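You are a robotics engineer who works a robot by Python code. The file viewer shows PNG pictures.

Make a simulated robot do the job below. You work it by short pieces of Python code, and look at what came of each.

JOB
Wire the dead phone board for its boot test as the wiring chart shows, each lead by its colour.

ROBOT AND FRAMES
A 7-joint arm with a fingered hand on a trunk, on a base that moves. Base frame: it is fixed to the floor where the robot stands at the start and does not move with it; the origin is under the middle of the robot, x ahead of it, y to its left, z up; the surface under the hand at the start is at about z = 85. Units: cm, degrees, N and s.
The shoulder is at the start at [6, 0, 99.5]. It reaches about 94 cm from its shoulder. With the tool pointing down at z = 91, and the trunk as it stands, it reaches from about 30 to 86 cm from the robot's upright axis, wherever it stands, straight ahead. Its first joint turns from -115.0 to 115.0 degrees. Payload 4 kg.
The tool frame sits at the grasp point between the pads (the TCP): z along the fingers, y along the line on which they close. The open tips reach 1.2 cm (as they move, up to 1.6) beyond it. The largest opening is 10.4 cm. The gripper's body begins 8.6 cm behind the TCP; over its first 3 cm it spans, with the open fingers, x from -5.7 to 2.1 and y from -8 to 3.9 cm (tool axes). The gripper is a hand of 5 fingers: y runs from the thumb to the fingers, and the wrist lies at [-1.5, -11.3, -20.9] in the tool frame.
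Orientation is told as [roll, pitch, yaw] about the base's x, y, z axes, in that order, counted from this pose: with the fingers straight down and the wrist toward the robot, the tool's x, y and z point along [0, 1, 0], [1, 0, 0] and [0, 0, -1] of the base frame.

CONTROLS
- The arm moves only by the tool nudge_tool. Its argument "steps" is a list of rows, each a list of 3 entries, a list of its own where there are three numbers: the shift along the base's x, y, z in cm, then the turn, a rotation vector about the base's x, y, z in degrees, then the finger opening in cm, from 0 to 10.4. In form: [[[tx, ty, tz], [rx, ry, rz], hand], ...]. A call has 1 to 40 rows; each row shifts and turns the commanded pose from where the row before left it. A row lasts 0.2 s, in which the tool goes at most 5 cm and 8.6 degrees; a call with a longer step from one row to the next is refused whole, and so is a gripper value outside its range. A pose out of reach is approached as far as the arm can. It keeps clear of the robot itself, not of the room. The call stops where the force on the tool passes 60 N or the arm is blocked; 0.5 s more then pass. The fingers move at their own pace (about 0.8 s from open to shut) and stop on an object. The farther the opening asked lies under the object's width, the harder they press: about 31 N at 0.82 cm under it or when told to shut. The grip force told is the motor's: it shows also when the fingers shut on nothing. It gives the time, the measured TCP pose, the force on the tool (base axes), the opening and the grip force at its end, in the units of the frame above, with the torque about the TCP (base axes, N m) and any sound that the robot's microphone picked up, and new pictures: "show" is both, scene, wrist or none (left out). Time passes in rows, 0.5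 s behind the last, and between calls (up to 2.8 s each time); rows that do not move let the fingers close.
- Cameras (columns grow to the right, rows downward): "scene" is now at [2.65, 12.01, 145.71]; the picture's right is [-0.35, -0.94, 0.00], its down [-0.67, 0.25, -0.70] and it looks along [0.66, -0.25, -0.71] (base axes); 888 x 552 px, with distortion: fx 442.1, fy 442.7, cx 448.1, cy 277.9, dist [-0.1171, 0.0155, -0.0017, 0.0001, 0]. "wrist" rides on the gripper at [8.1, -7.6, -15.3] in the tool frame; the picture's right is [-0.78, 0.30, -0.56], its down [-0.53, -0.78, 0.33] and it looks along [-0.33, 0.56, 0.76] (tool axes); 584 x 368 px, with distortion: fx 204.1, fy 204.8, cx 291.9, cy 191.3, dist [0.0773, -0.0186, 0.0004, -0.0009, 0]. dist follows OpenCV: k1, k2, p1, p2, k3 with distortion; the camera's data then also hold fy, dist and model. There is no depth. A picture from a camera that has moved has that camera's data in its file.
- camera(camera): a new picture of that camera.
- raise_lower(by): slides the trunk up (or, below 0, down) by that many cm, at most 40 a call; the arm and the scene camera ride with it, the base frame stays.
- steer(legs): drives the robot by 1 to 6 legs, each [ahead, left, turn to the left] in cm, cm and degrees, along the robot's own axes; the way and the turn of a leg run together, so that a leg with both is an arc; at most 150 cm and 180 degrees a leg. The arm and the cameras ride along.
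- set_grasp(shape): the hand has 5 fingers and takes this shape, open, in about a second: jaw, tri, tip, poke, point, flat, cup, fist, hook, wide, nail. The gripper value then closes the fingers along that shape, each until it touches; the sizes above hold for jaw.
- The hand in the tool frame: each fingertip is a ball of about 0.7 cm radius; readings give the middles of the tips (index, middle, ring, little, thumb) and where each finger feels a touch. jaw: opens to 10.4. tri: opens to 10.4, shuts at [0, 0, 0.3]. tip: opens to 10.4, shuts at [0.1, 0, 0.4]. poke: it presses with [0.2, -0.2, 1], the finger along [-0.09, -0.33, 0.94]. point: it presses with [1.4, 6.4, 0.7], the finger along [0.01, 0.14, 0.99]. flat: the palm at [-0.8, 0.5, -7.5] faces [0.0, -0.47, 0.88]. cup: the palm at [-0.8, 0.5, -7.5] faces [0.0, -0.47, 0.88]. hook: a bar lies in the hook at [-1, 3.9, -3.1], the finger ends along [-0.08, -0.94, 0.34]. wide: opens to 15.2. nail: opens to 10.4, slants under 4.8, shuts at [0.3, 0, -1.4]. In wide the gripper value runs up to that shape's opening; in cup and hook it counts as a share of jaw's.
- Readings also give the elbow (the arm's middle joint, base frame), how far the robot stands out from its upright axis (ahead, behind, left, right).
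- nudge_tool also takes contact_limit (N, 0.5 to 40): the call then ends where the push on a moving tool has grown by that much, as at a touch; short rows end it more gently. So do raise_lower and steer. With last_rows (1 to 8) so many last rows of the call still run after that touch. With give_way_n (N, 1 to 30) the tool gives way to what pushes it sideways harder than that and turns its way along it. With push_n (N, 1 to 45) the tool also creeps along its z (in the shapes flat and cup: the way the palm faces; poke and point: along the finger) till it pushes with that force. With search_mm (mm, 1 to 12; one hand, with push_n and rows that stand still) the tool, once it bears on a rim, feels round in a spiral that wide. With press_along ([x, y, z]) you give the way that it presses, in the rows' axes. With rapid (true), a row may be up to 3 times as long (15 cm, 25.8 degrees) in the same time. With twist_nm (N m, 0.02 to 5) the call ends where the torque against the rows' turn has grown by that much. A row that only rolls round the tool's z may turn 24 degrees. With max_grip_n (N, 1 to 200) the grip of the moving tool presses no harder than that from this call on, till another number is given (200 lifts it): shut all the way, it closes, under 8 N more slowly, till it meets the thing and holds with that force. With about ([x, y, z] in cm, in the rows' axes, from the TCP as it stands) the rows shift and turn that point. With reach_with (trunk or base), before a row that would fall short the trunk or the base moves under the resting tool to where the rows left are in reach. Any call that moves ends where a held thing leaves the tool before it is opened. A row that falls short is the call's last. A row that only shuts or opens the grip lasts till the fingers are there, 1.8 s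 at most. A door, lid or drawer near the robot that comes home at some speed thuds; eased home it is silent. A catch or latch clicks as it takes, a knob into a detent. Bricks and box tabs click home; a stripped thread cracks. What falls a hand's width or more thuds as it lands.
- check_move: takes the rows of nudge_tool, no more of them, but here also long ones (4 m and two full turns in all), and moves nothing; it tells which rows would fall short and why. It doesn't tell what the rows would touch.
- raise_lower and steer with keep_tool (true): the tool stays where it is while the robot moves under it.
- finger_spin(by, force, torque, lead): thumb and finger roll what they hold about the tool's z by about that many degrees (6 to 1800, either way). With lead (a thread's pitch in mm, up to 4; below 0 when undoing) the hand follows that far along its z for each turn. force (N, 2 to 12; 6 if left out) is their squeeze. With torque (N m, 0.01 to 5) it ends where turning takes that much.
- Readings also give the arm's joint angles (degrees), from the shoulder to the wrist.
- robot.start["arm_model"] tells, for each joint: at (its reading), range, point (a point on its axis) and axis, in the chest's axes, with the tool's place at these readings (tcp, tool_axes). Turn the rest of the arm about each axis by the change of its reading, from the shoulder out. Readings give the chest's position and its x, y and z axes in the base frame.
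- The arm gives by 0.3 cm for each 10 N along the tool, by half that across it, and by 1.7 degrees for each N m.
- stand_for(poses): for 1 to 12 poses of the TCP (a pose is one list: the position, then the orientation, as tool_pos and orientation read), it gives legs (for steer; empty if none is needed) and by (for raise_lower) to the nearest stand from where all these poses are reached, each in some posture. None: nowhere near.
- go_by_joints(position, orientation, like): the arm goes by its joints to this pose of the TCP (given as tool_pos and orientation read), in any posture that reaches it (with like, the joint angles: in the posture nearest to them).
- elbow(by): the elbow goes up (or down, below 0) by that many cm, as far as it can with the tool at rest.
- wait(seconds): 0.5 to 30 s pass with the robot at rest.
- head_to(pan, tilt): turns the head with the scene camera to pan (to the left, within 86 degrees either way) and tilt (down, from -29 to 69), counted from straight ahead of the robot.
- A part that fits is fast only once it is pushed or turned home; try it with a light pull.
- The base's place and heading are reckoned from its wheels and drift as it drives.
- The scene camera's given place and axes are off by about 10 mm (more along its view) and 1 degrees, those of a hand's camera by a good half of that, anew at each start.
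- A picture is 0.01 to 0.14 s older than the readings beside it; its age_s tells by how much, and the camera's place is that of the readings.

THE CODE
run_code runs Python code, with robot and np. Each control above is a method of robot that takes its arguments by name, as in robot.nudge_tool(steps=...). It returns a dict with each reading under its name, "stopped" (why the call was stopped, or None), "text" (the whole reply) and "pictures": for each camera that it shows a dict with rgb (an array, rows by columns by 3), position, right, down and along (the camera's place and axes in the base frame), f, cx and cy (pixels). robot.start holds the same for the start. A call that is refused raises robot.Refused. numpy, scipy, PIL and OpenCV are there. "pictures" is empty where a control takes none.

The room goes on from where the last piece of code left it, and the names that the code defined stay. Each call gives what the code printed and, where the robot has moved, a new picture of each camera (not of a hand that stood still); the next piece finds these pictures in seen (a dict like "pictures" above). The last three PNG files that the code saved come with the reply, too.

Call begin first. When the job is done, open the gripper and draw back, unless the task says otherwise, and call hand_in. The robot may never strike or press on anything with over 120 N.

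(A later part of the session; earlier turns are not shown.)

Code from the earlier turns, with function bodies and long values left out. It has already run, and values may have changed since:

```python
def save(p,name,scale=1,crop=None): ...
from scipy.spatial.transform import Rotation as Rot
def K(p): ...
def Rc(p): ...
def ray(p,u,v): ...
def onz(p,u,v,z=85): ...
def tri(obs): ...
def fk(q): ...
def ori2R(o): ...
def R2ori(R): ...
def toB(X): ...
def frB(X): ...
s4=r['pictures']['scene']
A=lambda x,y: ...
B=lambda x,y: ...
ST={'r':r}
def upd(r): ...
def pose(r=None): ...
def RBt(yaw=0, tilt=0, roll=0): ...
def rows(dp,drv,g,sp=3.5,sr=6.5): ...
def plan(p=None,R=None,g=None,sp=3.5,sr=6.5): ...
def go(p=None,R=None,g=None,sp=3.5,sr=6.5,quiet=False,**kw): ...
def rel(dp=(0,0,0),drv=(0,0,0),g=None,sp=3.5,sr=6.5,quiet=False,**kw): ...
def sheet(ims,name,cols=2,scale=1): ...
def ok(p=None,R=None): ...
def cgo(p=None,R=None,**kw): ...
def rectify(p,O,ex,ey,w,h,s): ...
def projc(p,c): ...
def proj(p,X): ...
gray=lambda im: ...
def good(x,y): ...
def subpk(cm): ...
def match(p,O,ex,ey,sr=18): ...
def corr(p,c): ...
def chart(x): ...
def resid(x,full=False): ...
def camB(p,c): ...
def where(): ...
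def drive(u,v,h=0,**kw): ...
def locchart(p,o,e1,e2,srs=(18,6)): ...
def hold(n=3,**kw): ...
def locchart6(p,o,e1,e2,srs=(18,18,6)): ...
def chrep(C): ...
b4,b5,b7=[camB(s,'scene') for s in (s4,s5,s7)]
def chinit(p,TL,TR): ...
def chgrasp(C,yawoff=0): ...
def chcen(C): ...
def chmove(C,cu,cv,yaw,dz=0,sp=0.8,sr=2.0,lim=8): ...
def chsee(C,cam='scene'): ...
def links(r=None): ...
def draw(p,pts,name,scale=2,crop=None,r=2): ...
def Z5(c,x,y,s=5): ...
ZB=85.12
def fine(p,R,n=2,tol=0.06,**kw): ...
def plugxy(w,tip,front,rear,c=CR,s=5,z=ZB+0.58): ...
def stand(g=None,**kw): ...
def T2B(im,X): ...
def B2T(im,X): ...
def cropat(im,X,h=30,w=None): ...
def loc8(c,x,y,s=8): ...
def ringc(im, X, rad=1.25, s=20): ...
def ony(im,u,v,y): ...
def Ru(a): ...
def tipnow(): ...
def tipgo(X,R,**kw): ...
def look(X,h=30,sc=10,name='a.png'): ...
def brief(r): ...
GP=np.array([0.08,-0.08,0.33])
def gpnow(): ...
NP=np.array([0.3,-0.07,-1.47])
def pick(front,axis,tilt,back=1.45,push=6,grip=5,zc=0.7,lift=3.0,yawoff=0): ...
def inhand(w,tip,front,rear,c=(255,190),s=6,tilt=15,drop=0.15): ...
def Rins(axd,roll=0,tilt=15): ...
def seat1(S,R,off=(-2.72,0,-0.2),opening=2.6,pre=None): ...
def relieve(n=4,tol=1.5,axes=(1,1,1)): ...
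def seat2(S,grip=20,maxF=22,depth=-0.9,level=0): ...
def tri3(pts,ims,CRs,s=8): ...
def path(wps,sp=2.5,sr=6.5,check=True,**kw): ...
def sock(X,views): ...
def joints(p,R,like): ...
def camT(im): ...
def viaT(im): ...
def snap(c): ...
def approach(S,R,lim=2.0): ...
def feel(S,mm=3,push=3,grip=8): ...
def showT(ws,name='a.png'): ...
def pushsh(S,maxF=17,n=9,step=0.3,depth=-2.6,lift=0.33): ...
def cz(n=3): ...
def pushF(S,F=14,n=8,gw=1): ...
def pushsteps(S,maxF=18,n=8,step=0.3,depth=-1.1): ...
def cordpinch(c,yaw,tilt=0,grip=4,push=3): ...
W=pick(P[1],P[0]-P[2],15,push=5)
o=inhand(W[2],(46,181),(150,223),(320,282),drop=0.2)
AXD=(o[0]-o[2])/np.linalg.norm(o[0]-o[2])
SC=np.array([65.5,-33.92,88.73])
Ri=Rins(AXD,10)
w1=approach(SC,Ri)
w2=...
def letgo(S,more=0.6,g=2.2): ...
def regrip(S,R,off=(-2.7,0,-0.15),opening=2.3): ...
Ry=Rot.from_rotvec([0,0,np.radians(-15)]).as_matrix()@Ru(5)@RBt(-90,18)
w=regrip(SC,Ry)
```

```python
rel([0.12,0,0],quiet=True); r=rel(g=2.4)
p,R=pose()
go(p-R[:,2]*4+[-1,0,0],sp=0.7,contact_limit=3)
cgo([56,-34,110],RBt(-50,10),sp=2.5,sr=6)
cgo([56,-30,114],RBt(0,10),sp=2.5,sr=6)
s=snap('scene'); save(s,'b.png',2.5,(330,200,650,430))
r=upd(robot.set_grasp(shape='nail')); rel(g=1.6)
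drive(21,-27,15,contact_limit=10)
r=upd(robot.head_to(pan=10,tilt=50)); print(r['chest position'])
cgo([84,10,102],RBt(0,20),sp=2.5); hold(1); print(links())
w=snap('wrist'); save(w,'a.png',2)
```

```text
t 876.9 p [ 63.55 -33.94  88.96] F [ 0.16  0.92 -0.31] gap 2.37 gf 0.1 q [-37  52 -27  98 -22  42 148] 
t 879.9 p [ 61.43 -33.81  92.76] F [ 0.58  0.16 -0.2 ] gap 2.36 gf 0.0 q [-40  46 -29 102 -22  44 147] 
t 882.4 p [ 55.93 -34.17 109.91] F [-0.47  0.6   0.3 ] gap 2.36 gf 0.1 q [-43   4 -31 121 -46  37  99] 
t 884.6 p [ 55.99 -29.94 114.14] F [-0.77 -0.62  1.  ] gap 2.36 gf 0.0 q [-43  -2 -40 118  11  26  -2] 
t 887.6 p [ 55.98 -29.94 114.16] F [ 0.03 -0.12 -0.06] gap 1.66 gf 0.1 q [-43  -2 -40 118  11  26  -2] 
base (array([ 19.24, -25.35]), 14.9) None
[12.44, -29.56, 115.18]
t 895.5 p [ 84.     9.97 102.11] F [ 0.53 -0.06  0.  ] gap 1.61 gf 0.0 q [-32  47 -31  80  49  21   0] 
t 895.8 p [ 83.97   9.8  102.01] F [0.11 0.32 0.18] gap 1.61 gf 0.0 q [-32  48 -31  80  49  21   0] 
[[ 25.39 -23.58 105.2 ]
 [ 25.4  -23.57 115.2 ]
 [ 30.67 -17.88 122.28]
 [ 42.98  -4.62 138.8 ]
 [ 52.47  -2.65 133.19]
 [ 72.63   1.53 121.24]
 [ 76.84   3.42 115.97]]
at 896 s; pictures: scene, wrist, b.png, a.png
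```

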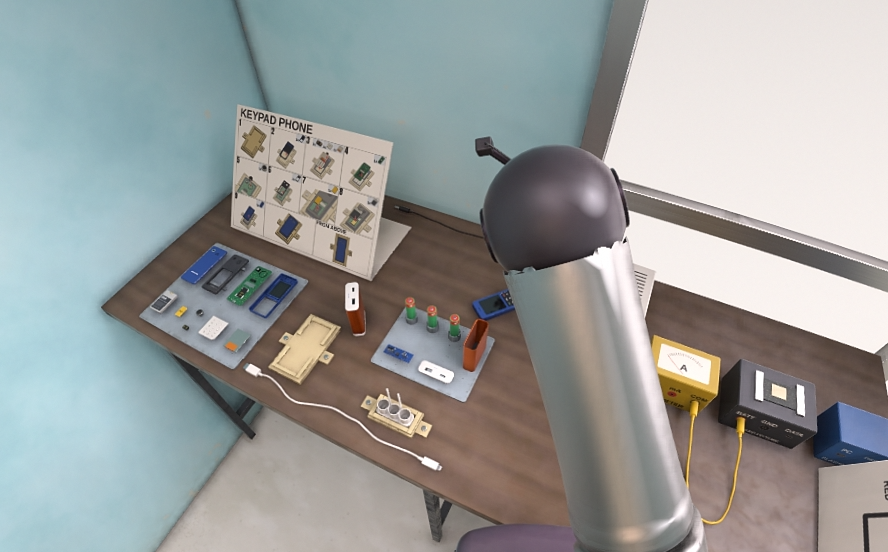

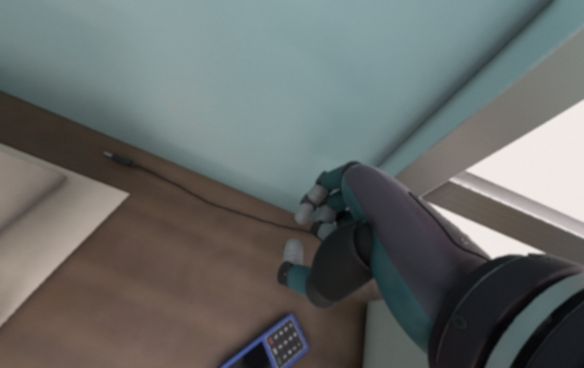

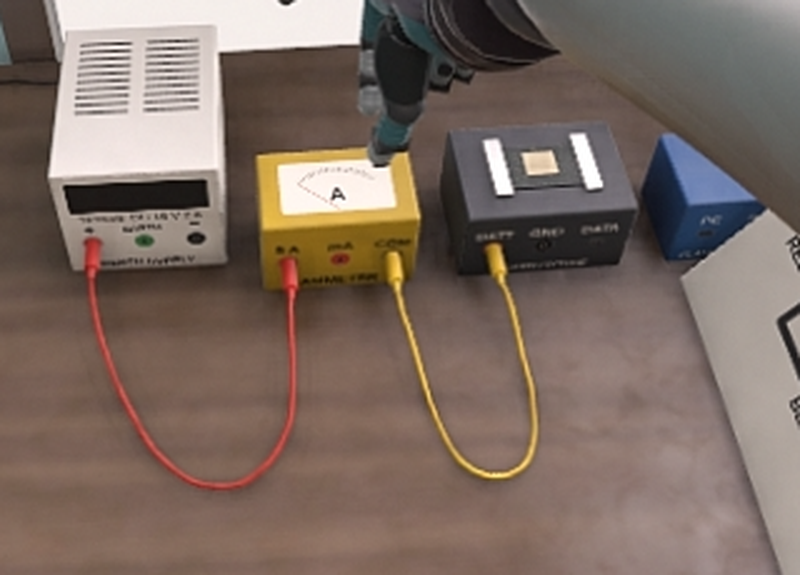

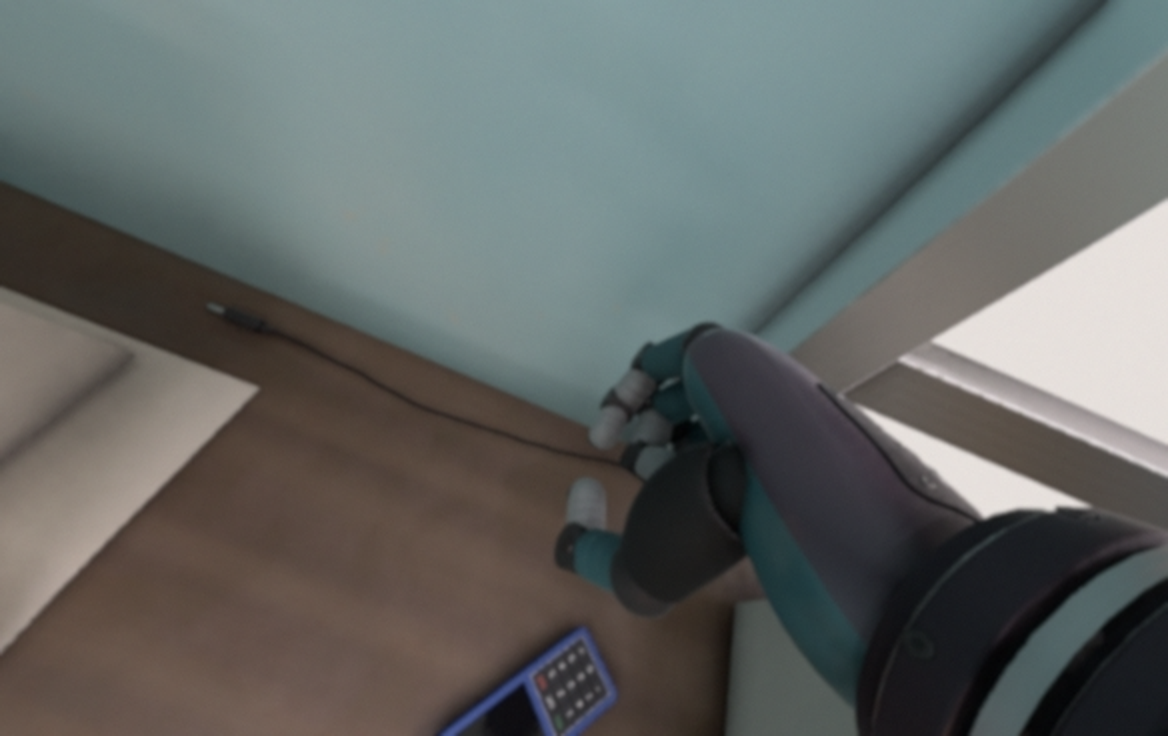

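```python
for x,y in [(208,307),(255,326),(350,368),(420,405),(480,427),(550,449),(610,461)]: print('cord',onz(w,x/2,y/2,85.3))
for x,y in [(0,180),(300,305),(585,425)]: print('edge',onz(w,x/2,y/2,ZB))
print('chartfoot',onz(w,130,193,ZB+.3),'supply',onz(w,367,303,98),'phone',onz(w,292,314,86.5),onz(w,308,347,86.5))
b=camB(s4,'scene'); print('post',tri([(b4,590,172),(b5,632,194)]))
for v in(22,18,15,12):
    for yaw in(0,):
        R=RBt(yaw,26); print(v,yaw,ok(np.array([91,v,85.8])-R@NP,R))
```

```text
cord [92.44 41.22 85.3 ]
cord [92.4  37.44 85.3 ]
cord [91.99 29.22 85.3 ]
cord [91.18 22.54 85.3 ]
cord [91.34 17.07 85.3 ]
cord [91.89 10.53 85.3 ]
cord [93.06  4.86 85.3 ]
edge [96.22 60.87 85.12]
edge [95.98 36.21 85.12]
edge [95.67  8.16 85.12]
chartfoot [87.76 33.62 85.42] supply [82.04 -0.77 98.  ] phone [79.69  3.73 86.5 ] [76.86  0.49 86.5 ]
post (array([ 97.68,  -3.98, 103.64]), [0.0, 0.0])
22 0 True
18 0 True
15 0 True
12 0 True
at 896 s; pictures: scene, wrist
```

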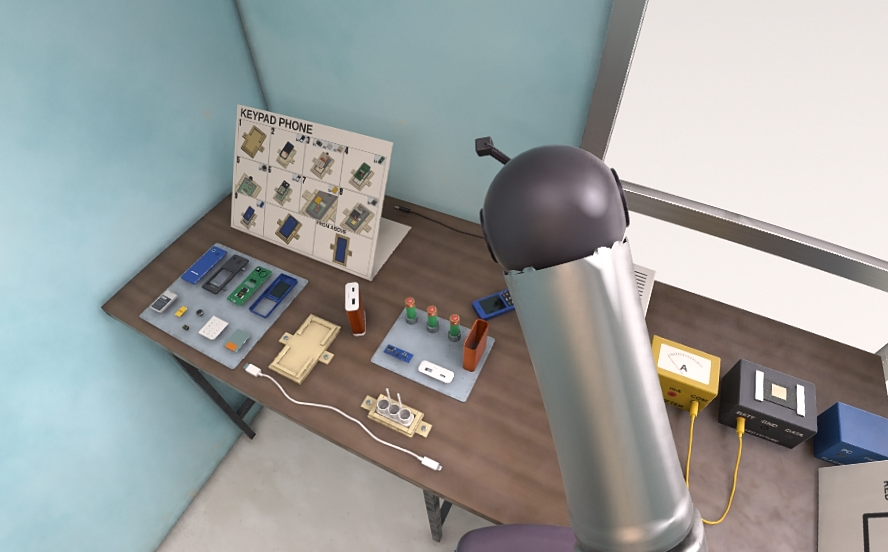

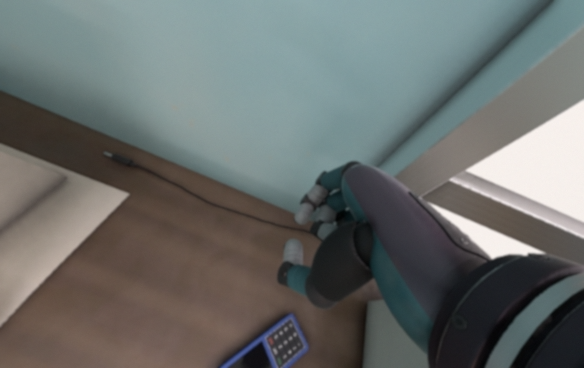

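```python
cgo([89,20,92],RBt(0,26),sp=2,contact_limit=4)
w1,w2=cordpinch(np.array([91.2,21,0]),0,26)
sheet([draw(i,[],None,6,(255,190,335,270)) for i in(w1,w2)],'a.png',2)
```

```text
t 902.4 p [89.2  20.2  91.96] F [0.29 0.08 0.6 ] gap 1.61 gf 0.0 q [-29  70 -26  55  53  18   8] 
t 907.6 p [91.24 21.2  84.37] F [-0.63 -0.02  1.82] gap 1.62 gf 0.0 q [-27  83 -28  41  52  19  14]  touch: [[-0.32, 1.81, -0.81], -, -, -, [-0.17, -1.92, -0.81]]
t 909.4 p [91.18 21.33 84.16] F [-0.23 -0.09  2.43] gap 0.02 gf 4.3 q [-27  83 -28  41  52  19  14]  touch: [[-0.11, 0.61, -0.96], -, -, -, [-0.19, -1.22, -0.9]]
at 909 s; pictures: scene, wrist, a.png
```

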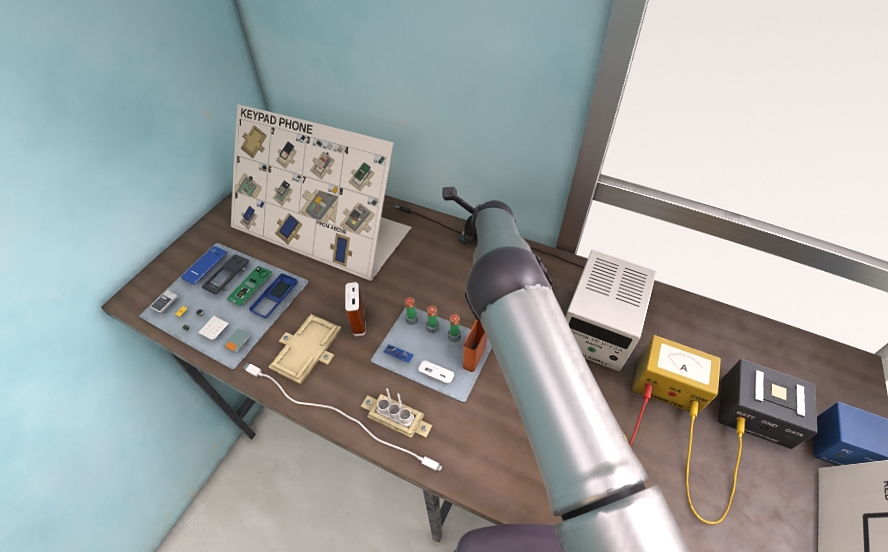

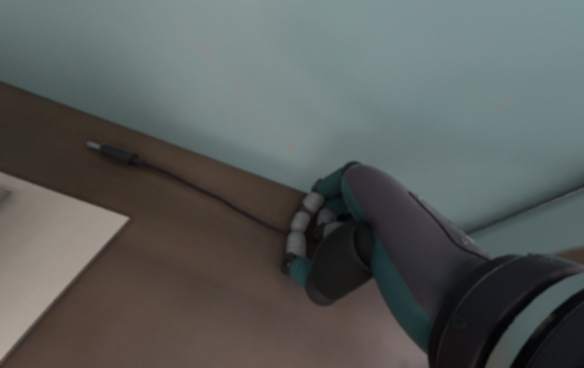

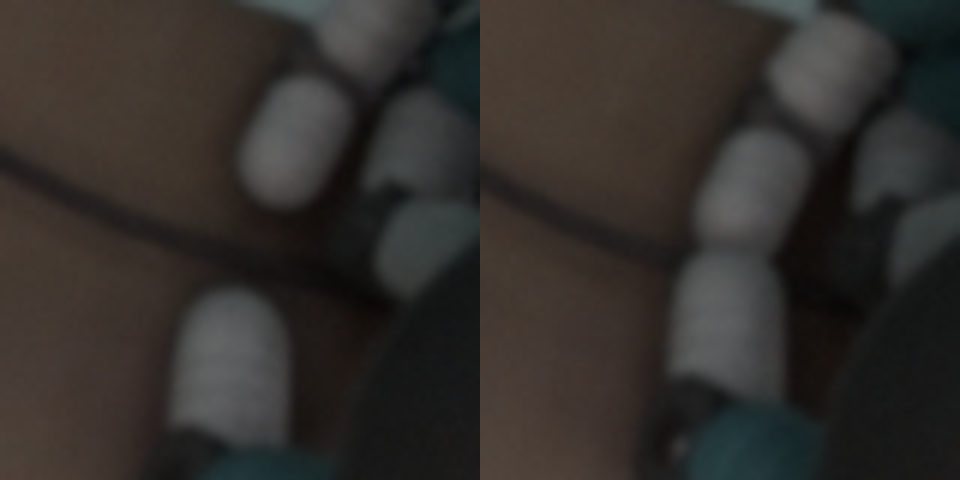

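```python
DN=[0,0,-1]
r=rel([-6,-5,0],sp=0.7,push_n=3,press_along=DN)
w3=snap('wrist')
r=rel([-0.5,-7,0],sp=0.7,push_n=3,press_along=DN)
w4=snap('wrist'); sheet([w3,w4],'a.png')
```

```text
t 912.3 p [85.14 16.35 84.38] F [1.08 0.6  3.3 ] gap 0.0 gf 3.9 q [-16  68   0  68  49  -1  -9]  touch: [[-0.11, 0.6, -0.77], -, -, -, [-0.14, -0.8, -0.81]]
t 914.9 p [84.57  9.34 84.3 ] F [0.26 0.17 2.8 ] gap 0.0 gf 4.1 q [  0  66  16  78  37  -8 -14]  touch: [[-0.11, 0.56, -0.8], -, -, -, [-0.11, -0.76, -0.66]]
at 915 s; pictures: scene, wrist, a.png
```

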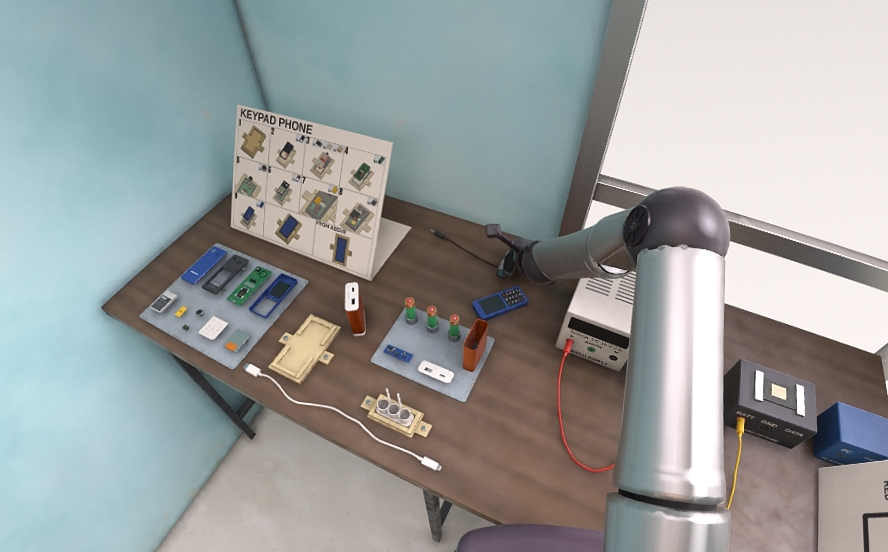

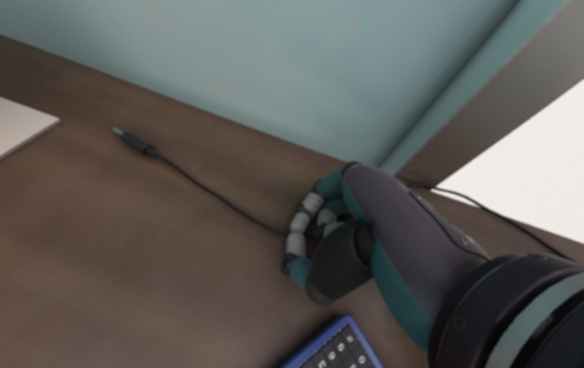

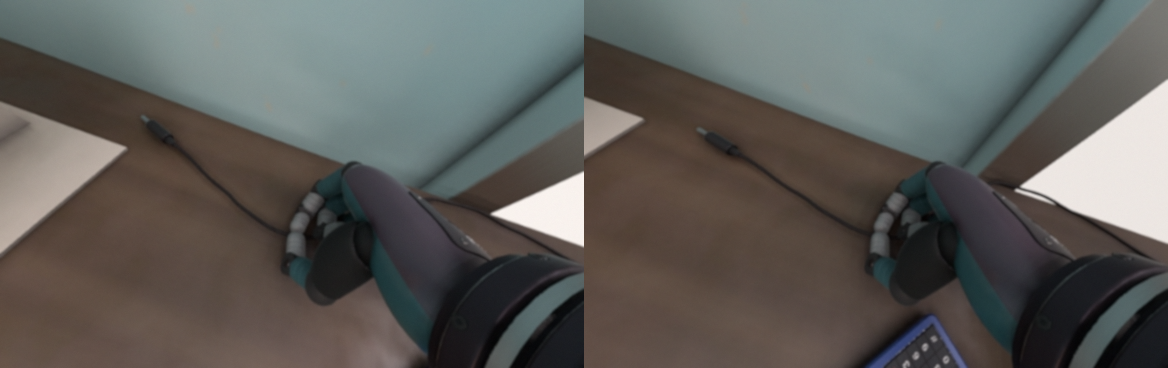

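```python
print(links())
a=onz(w4,113,129,85.72); b=onz(w4,150,151,85.72); print(a,b)
r=rel(g=2.3)
cgo([84,9,93],RBt(0,20),sp=2)
cgo([84,-8,112],RBt(-10,0),sp=2.5)
w=snap('wrist'); save(w,'a.png',2)
```

```text
[[ 25.45 -23.73 105.22]
 [ 25.46 -23.72 115.22]
 [ 34.72 -21.26 119.53]
 [ 56.32 -15.55 129.59]
 [ 61.74 -10.92 120.94]
 [ 73.25  -1.09 102.58]
 [ 77.44   1.37  97.53]]
[88.24 28.72 85.72] [87.3  24.46 85.72]
t 916.7 p [84.65  9.39 84.32] F [0.04 0.23 2.51] gap 2.61 gf 3.8 q [  0  66  16  78  37  -8 -14]  touch: [[-0.17, 2.1, -0.91], -, -, -, [-0.15, -2.05, -0.83]]
t 917.6 p [84.69  9.22 85.13] F [-0.13 -0.66  0.5 ] gap 2.4 gf 0.1 q [  0  64  15  79  38  -7 -14] stopped in row 3: the held thing left the tool
t 920.9 p [ 83.86  -8.12 112.06] F [-0.39  0.31  0.4 ] gap 2.42 gf 0.0 q [-38  39 -54  82  26  38  11]
at 921 s; pictures: scene, wrist, a.png
```

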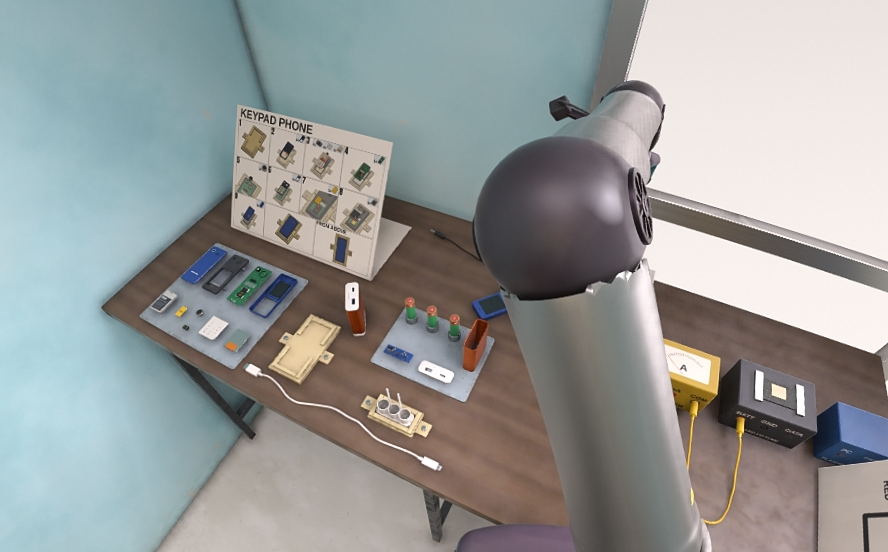

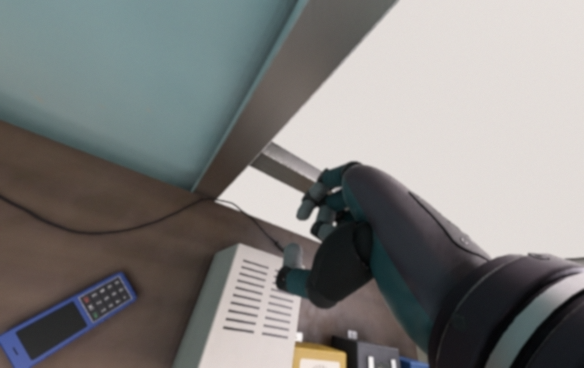

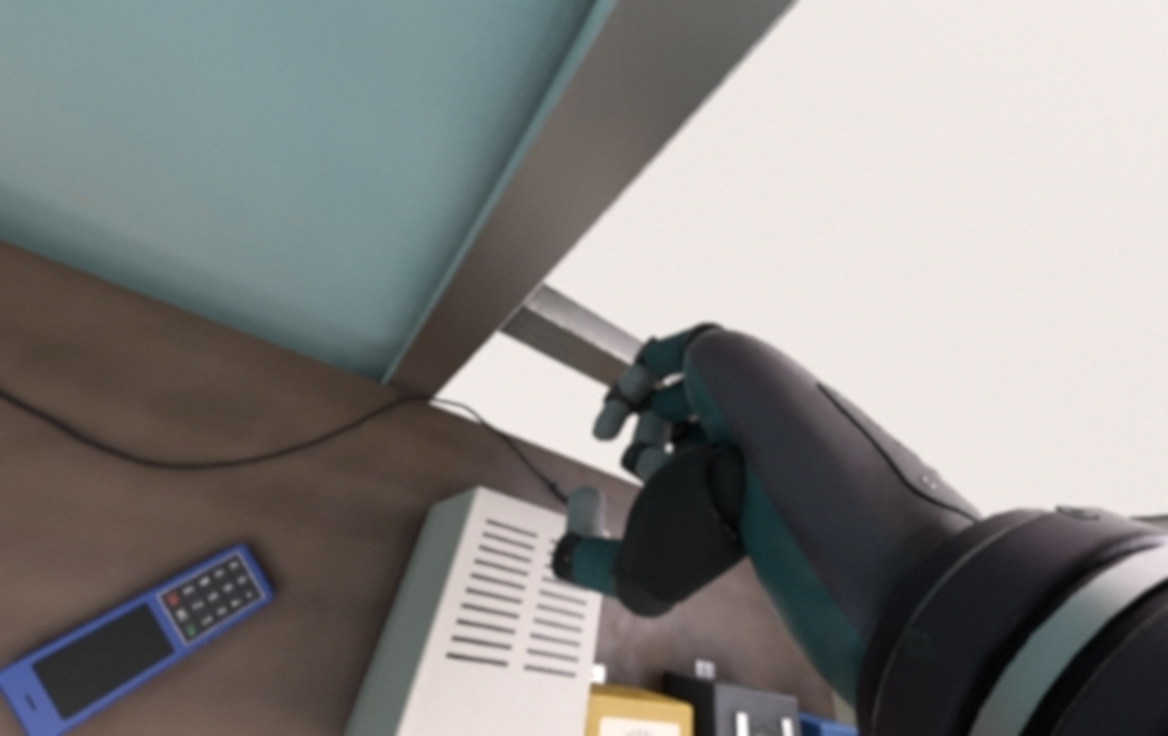

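```python
yaw=np.degrees(np.arctan2(*(a-b)[1::-1]))-90; print(yaw)
R=RBt(yaw,26)
cgo([85,10,104],R,sp=2.5)
cgo(b*0.7+a*0.3+[0,-1.5,4]-R@NP,R,sp=1.5,contact_limit=3); hold(2); print(links())
w=snap('wrist'); CR=cropat(w,(a+b)/2,40)
im=draw(w,[a,b],None,8,CR); save(np.clip(im*2.0,0,255),'a.png')
```

```text
-12.482203142745703
t 923.0 p [ 85.04  10.11 104.02] F [-0.3   0.33 -0.6 ] gap 2.42 gf 0.0 q [-37  48 -37  80  46  18  19] 
t 932.1 p [87.53 24.7  88.15] F [ 0.44 -0.09 -0.2 ] gap 2.42 gf 0.0 q [-42  81 -47  48  46  22  47] 
t 932.6 p [87.56 24.67 88.17] F [-0.2   0.21 -0.1 ] gap 2.42 gf 0.0 q [-42  81 -47  48  46  22  47] 
[[ 25.45 -23.55 105.24]
 [ 25.46 -23.53 115.24]
 [ 31.1  -14.81 116.84]
 [ 44.25   5.52 120.57]
 [ 53.83   9.14 116.03]
 [ 74.18  16.83 106.39]
 [ 78.85  18.3  101.38]]
at 933 s; pictures: scene, wrist, a.png
```

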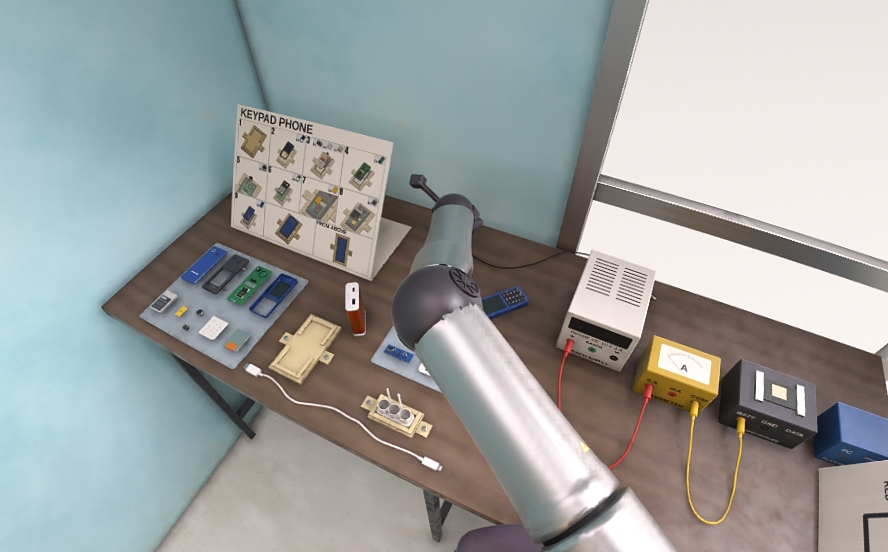

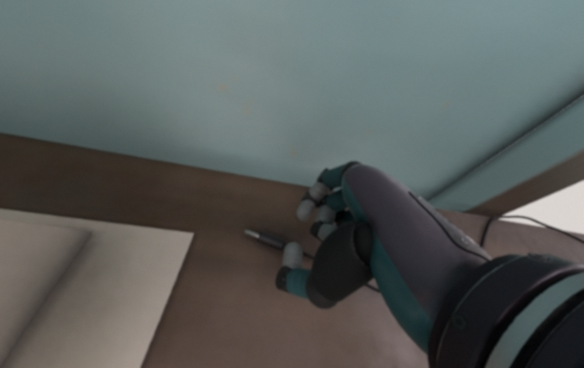

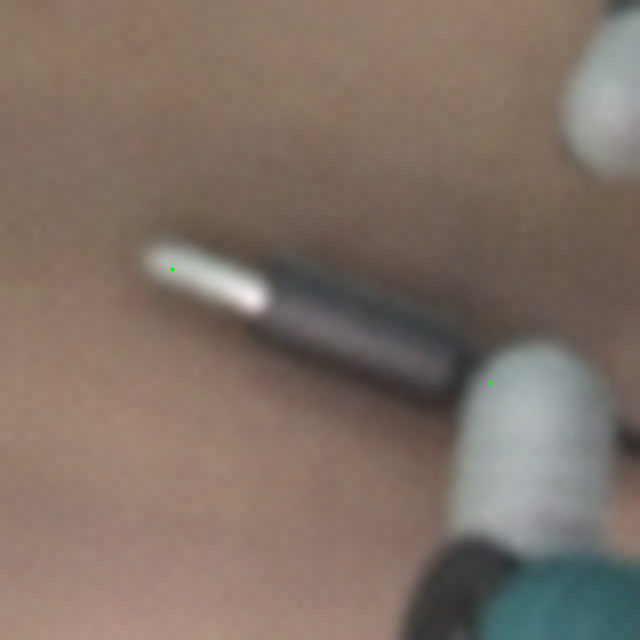

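```python
P=plugxy(w,(148,258),(268,298),(450,368),CR,8,z=ZB+0.6)
W=pick(P[1],P[0]-P[2],26,push=5)
r=rel([0,-0.5,1],max_grip_n=6); hold(2)
sheet([np.clip(draw(i,[],None,6,(255,190,335,270))*1.8,0,255) for i in list(W[1:])+[snap('wrist')]],'a.png',3)
```

```text
[array([88.34, 29.05, 85.72]), array([88.02, 27.45, 85.72]), array([87.42, 24.99, 85.72])]
t 935.5 p [87.76 26.38 84.46] F [0.24 0.27 0.1 ] gap 2.42 gf 0.0 q [-41  88 -50  40  45  24  55] 
t 938.0 p [87.86 26.38 84.41] F [-0.43 -0.68  4.79] gap 2.29 gf 0.1 q [-41  88 -50  39  45  24  55]  touch: [[-0.32, 1.96, -0.74], -, -, -, [-0.23, -2.02, -0.71]]
pinch pt err [ 0.01 -0.01  0.04]
t 939.8 p [87.82 26.48 84.38] F [ 0.1  -0.31  4.36] gap 0.71 gf 4.5 q [-41  89 -50  39  45  24  55]  touch: [[0.19, 0.74, -1.14], -, -, -, [0.27, -0.79, -1.42]]
t 941.0 p [87.78 26.55 87.08] F [-0.75 -0.3  -0.7 ] gap 0.65 gf 3.1 q [-42  85 -50  41  44  25  54]  touch: [[0.31, 0.42, -1.31], -, -, -, [0.21, -0.72, -1.3]]
[0.38, 0.91, -1.25] [0.3, -1.26, -1.49]
t 941.8 p [87.93 26.02 87.95] F [ 0.1  -0.39  0.  ] gap 0.65 gf 3.1 q [-42  84 -49  44  44  24  52]  touch: [[0.24, 0.41, -1.3], -, -, -, [0.21, -0.68, -1.21]]
t 942.2 p [87.9  26.02 87.99] F [-0.36  0.1  -0.32] gap 0.65 gf 2.9 q [-42  83 -49  44  44  24  52]  touch: [[0.31, 0.39, -1.31], -, -, -, [0.18, -0.69, -1.29]]
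at 942 s; pictures: scene, wrist, a.png
```

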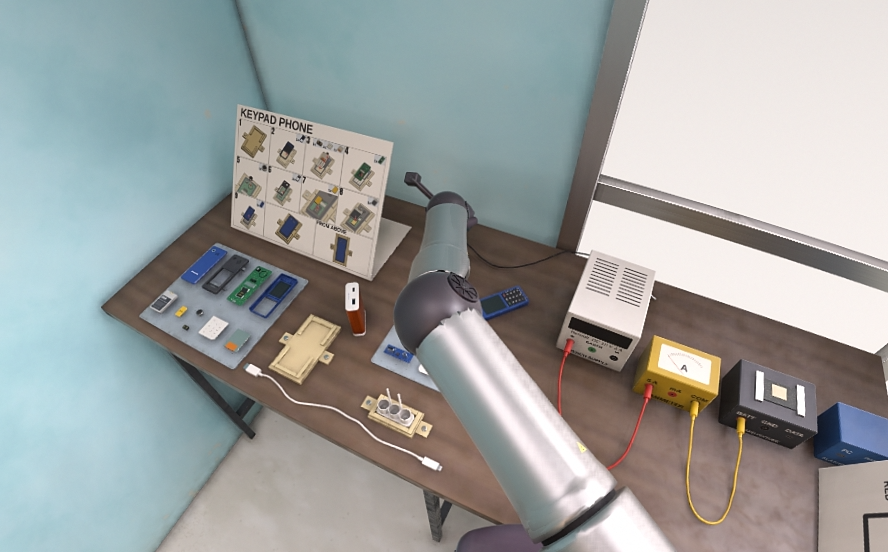

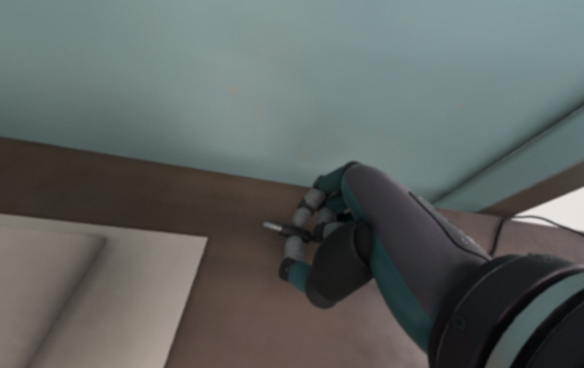

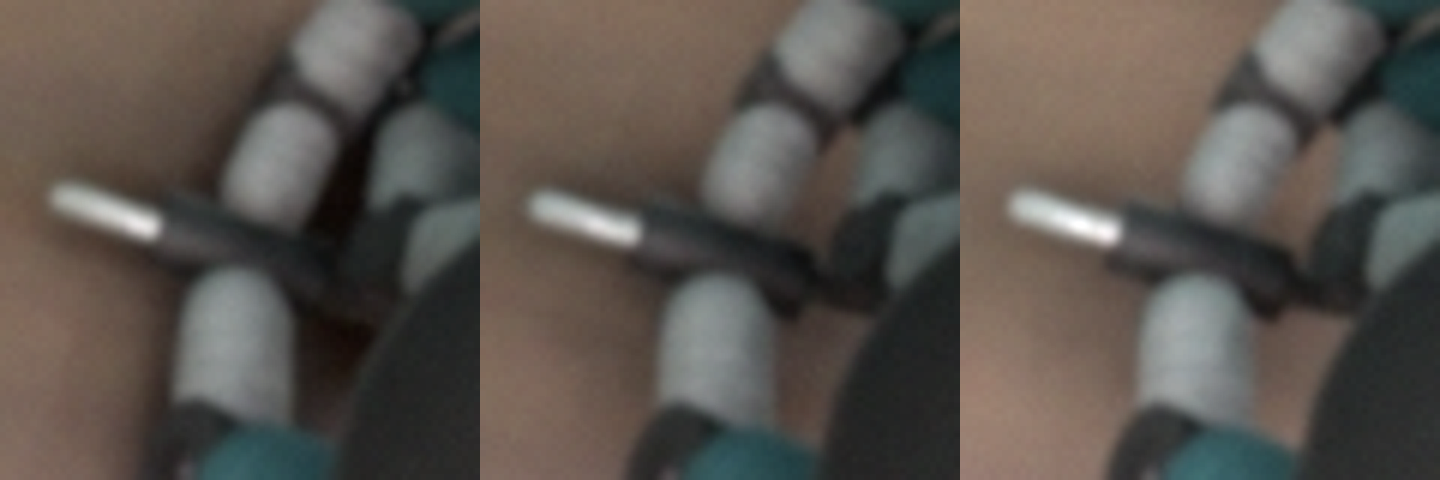

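```python
path([([85,16,98],RBt(-15,20)),([80,0,104],RBt(-40,15)),([71,-4,103],RBt(-70,15))],sp=1.3,sr=4)
print(links()[3])
w=snap('wrist'); save(np.clip(draw(w,[],None,6,(255,190,335,270))*1.5,0,255),'a.png')
```

```text
t 950.3 p [ 70.82  -3.81 103.02] F [ 0.12  0.34 -0.9 ] gap 0.65 gf 2.6 q [-74  66 -82  99  34  54  82]  touch: [[0.33, 0.36, -1.2], -, -, -, [0.2, -0.73, -1.3]]
[ 26.12   8.55 129.21]
at 951 s; pictures: scene, wrist, a.png
```

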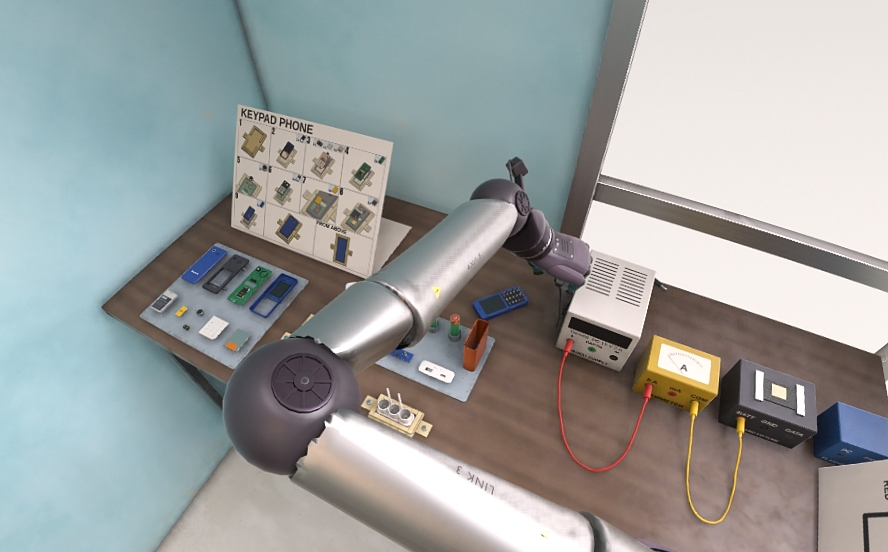

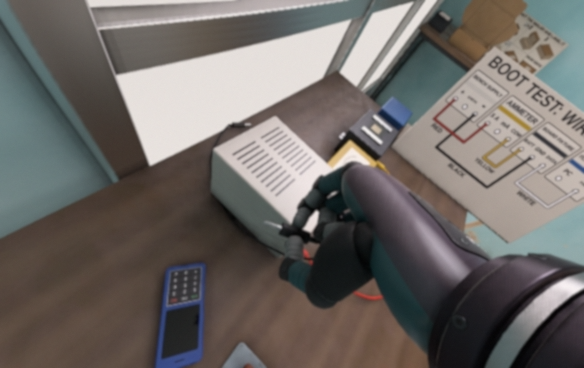

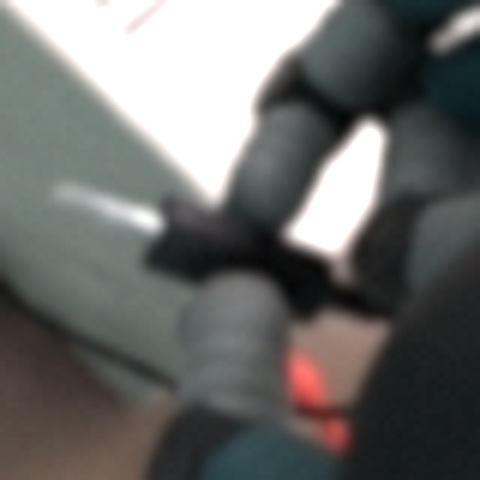

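```python
drive(4,-25,15,contact_limit=10); brief(ST['r'])
r=upd(robot.elbow(by=15)); brief(r); print(links()[3])
path([([41,-3,100],RBt(-70,12))],sp=1.2,sr=4); print(links()[3])
r=upd(robot.head_to(pan=-10,tilt=48))
w=snap('wrist'); save(w,'a.png',2)
```

```text
base (array([  4.55, -24.91]), 15.0) None
t 954.3 p [ 56.1   -3.77 102.97] F [-0.5  -0.45  0.2 ] gap 0.54 gf 3.3 q [-74  66 -82  99  34  54  82]  touch: [[0.14, 0.43, -0.83], -, -, -, [0.25, -0.78, -0.88]]
t 956.3 p [ 56.08  -3.78 102.99] F [ 0.69  0.91 -0.9 ] gap 0.54 gf 2.3 q [-48  35 -32  99 -28  52 129]  touch: [[0.11, 0.42, -0.82], -, -, -, [0.1, -0.8, -0.88]]
[ 19.69  -5.49 143.86]
t 957.3 p [ 54.38  -3.57 102.56] F [-0.04  0.92  0.2 ] gap 0.0 gf 4.0 q [-51  34 -33 102 -29  52 131] stopped in row 4: the held thing left the tool
[ 18.72  -5.57 144.2 ]
at 959 s; pictures: scene, wrist, a.png
```

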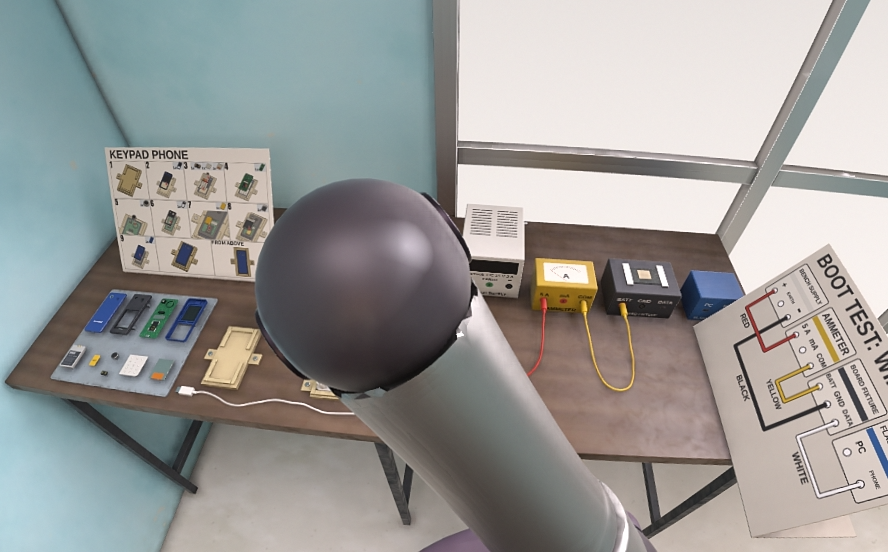

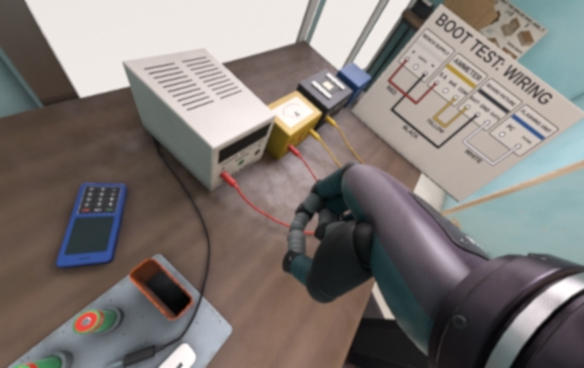

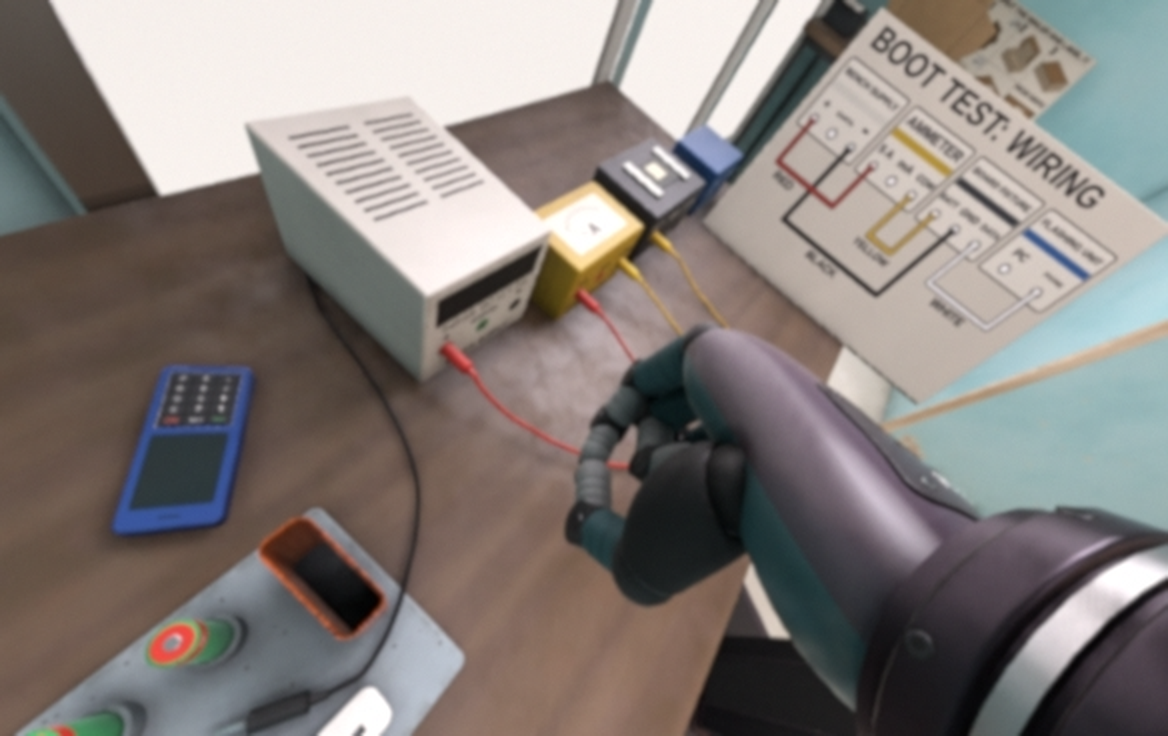

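```python
rel(g=2.3)
cgo([56,-2,108],RBt(-20,0),sp=2.5); hold(1); wA=snap('wrist')
cgo([55,-35,115],RBt(0,0),sp=3)
r=upd(robot.head_to(pan=0,tilt=50))
s=snap('scene'); save(s,'a.png',3,(230,200,560,440)); save(wA,'b.png',2)
```

```text
t 959.8 p [ 54.33  -3.56 102.58] F [0.06 0.03 0.1 ] gap 2.42 gf 0.1 q [-51  34 -33 102 -29  52 131] 
t 962.0 p [ 55.97  -2.06 108.13] F [ 0.63 -0.04 -0.4 ] gap 2.42 gf 0.2 q [-38  21 -22 103 -34  39  77] 
t 962.5 p [ 55.96  -2.12 108.16] F [0.12 0.01 0.27] gap 2.42 gf 0.0 q [-38  21 -22 102 -34  39  77] 
t 965.8 p [ 54.92 -35.18 115.07] F [-0.44  0.09 -0.8 ] gap 2.42 gf 0.0 q [ 13   6 -25 108  29  35 -41]
at 967 s; pictures: scene, wrist, a.png, b.png
```

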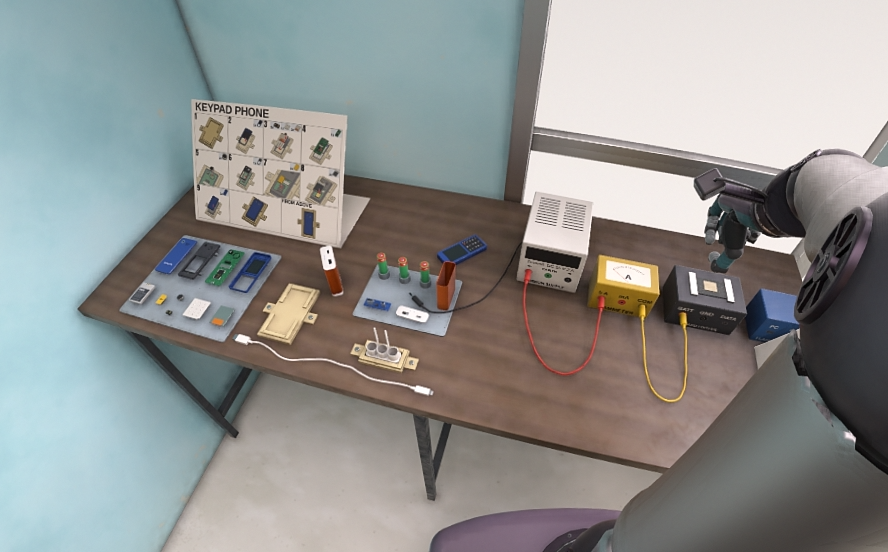

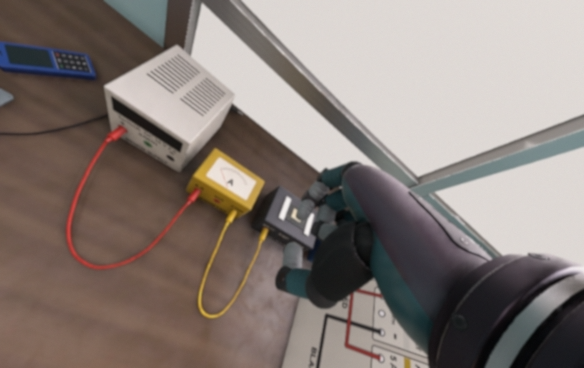

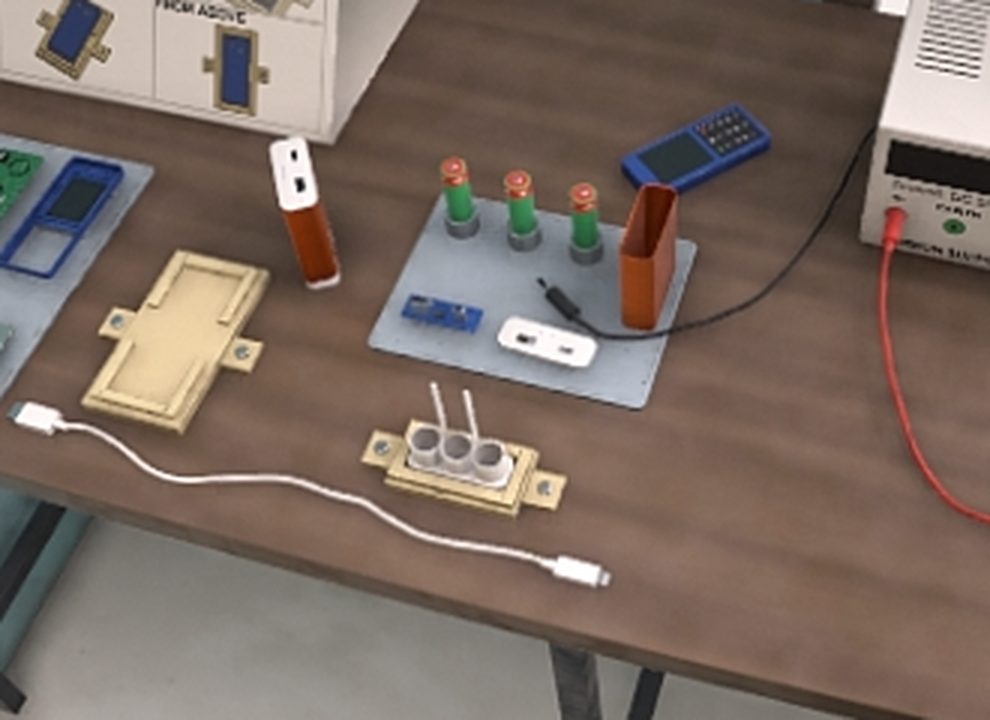

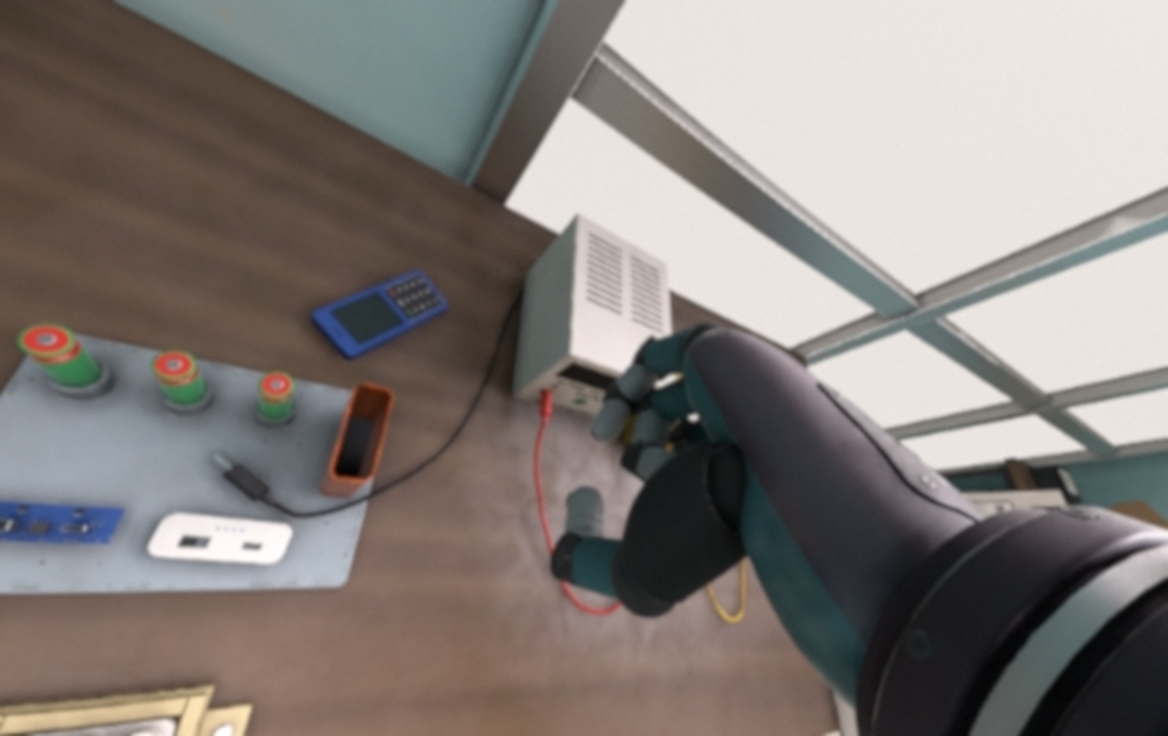

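```python
for n,uv in dict(tip=(540,280),rear=(577,316),c1=(620,338),c2=(690,328),c3=(760,292),c4=(820,225),c5=(860,150),shellFL=(621,322),shellFR=(655,330),capRR=(598,338)).items():
    print(n,onz(s,*Z5((230,200),*uv,3),85.5))
drive(17,-27,10,contact_limit=10)
cgo([88,-12,106],RBt(-30,-5,10),sp=2.5); hold(1); wA=snap('wrist')
cgo([87,-22,106],RBt(-80,-5,0),sp=2.5); hold(1); wB=snap('wrist')
sheet([wA,wB],'a.png',1,2)
```

```text
tip [59.67 13.68 85.5 ]
rear [57.24 10.19 85.5 ]
c1 [56.15  6.76 85.5 ]
c2 [58.17  2.28 85.5 ]
c3 [62.46 -1.79 85.5 ]
c4 [69.72 -4.84 85.5 ]
c5 [78.13 -6.55 85.5 ]
shellFL [57.49  7.06 85.5 ]
shellFR [57.4   4.59 85.5 ]
capRR [55.77  8.24 85.5 ]
base (array([ 16.9 , -28.07]), 9.9) None
t 973.9 p [ 87.94 -11.81 106.34] F [ 0.62 -0.77  0.7 ] gap 2.42 gf 0.0 q [-21  54 -31  52   4  61  42] 
t 974.9 p [ 88.04 -11.93 106.21] F [ 0.15 -0.07  0.15] gap 2.42 gf 0.1 q [-21  54 -31  52   4  61  42] 
t 977.0 p [ 86.93 -22.13 106.01] F [-0.23 -0.68  0.6 ] gap 2.42 gf 0.1 q [-20  64 -46  43   2  83  83] 
t 977.3 p [ 86.95 -22.13 106.02] F [ 0.1  -0.36 -0.08] gap 2.42 gf 0.1 q [-20  64 -46  43   2  84  83]
at 977 s; pictures: scene, wrist, a.png
```

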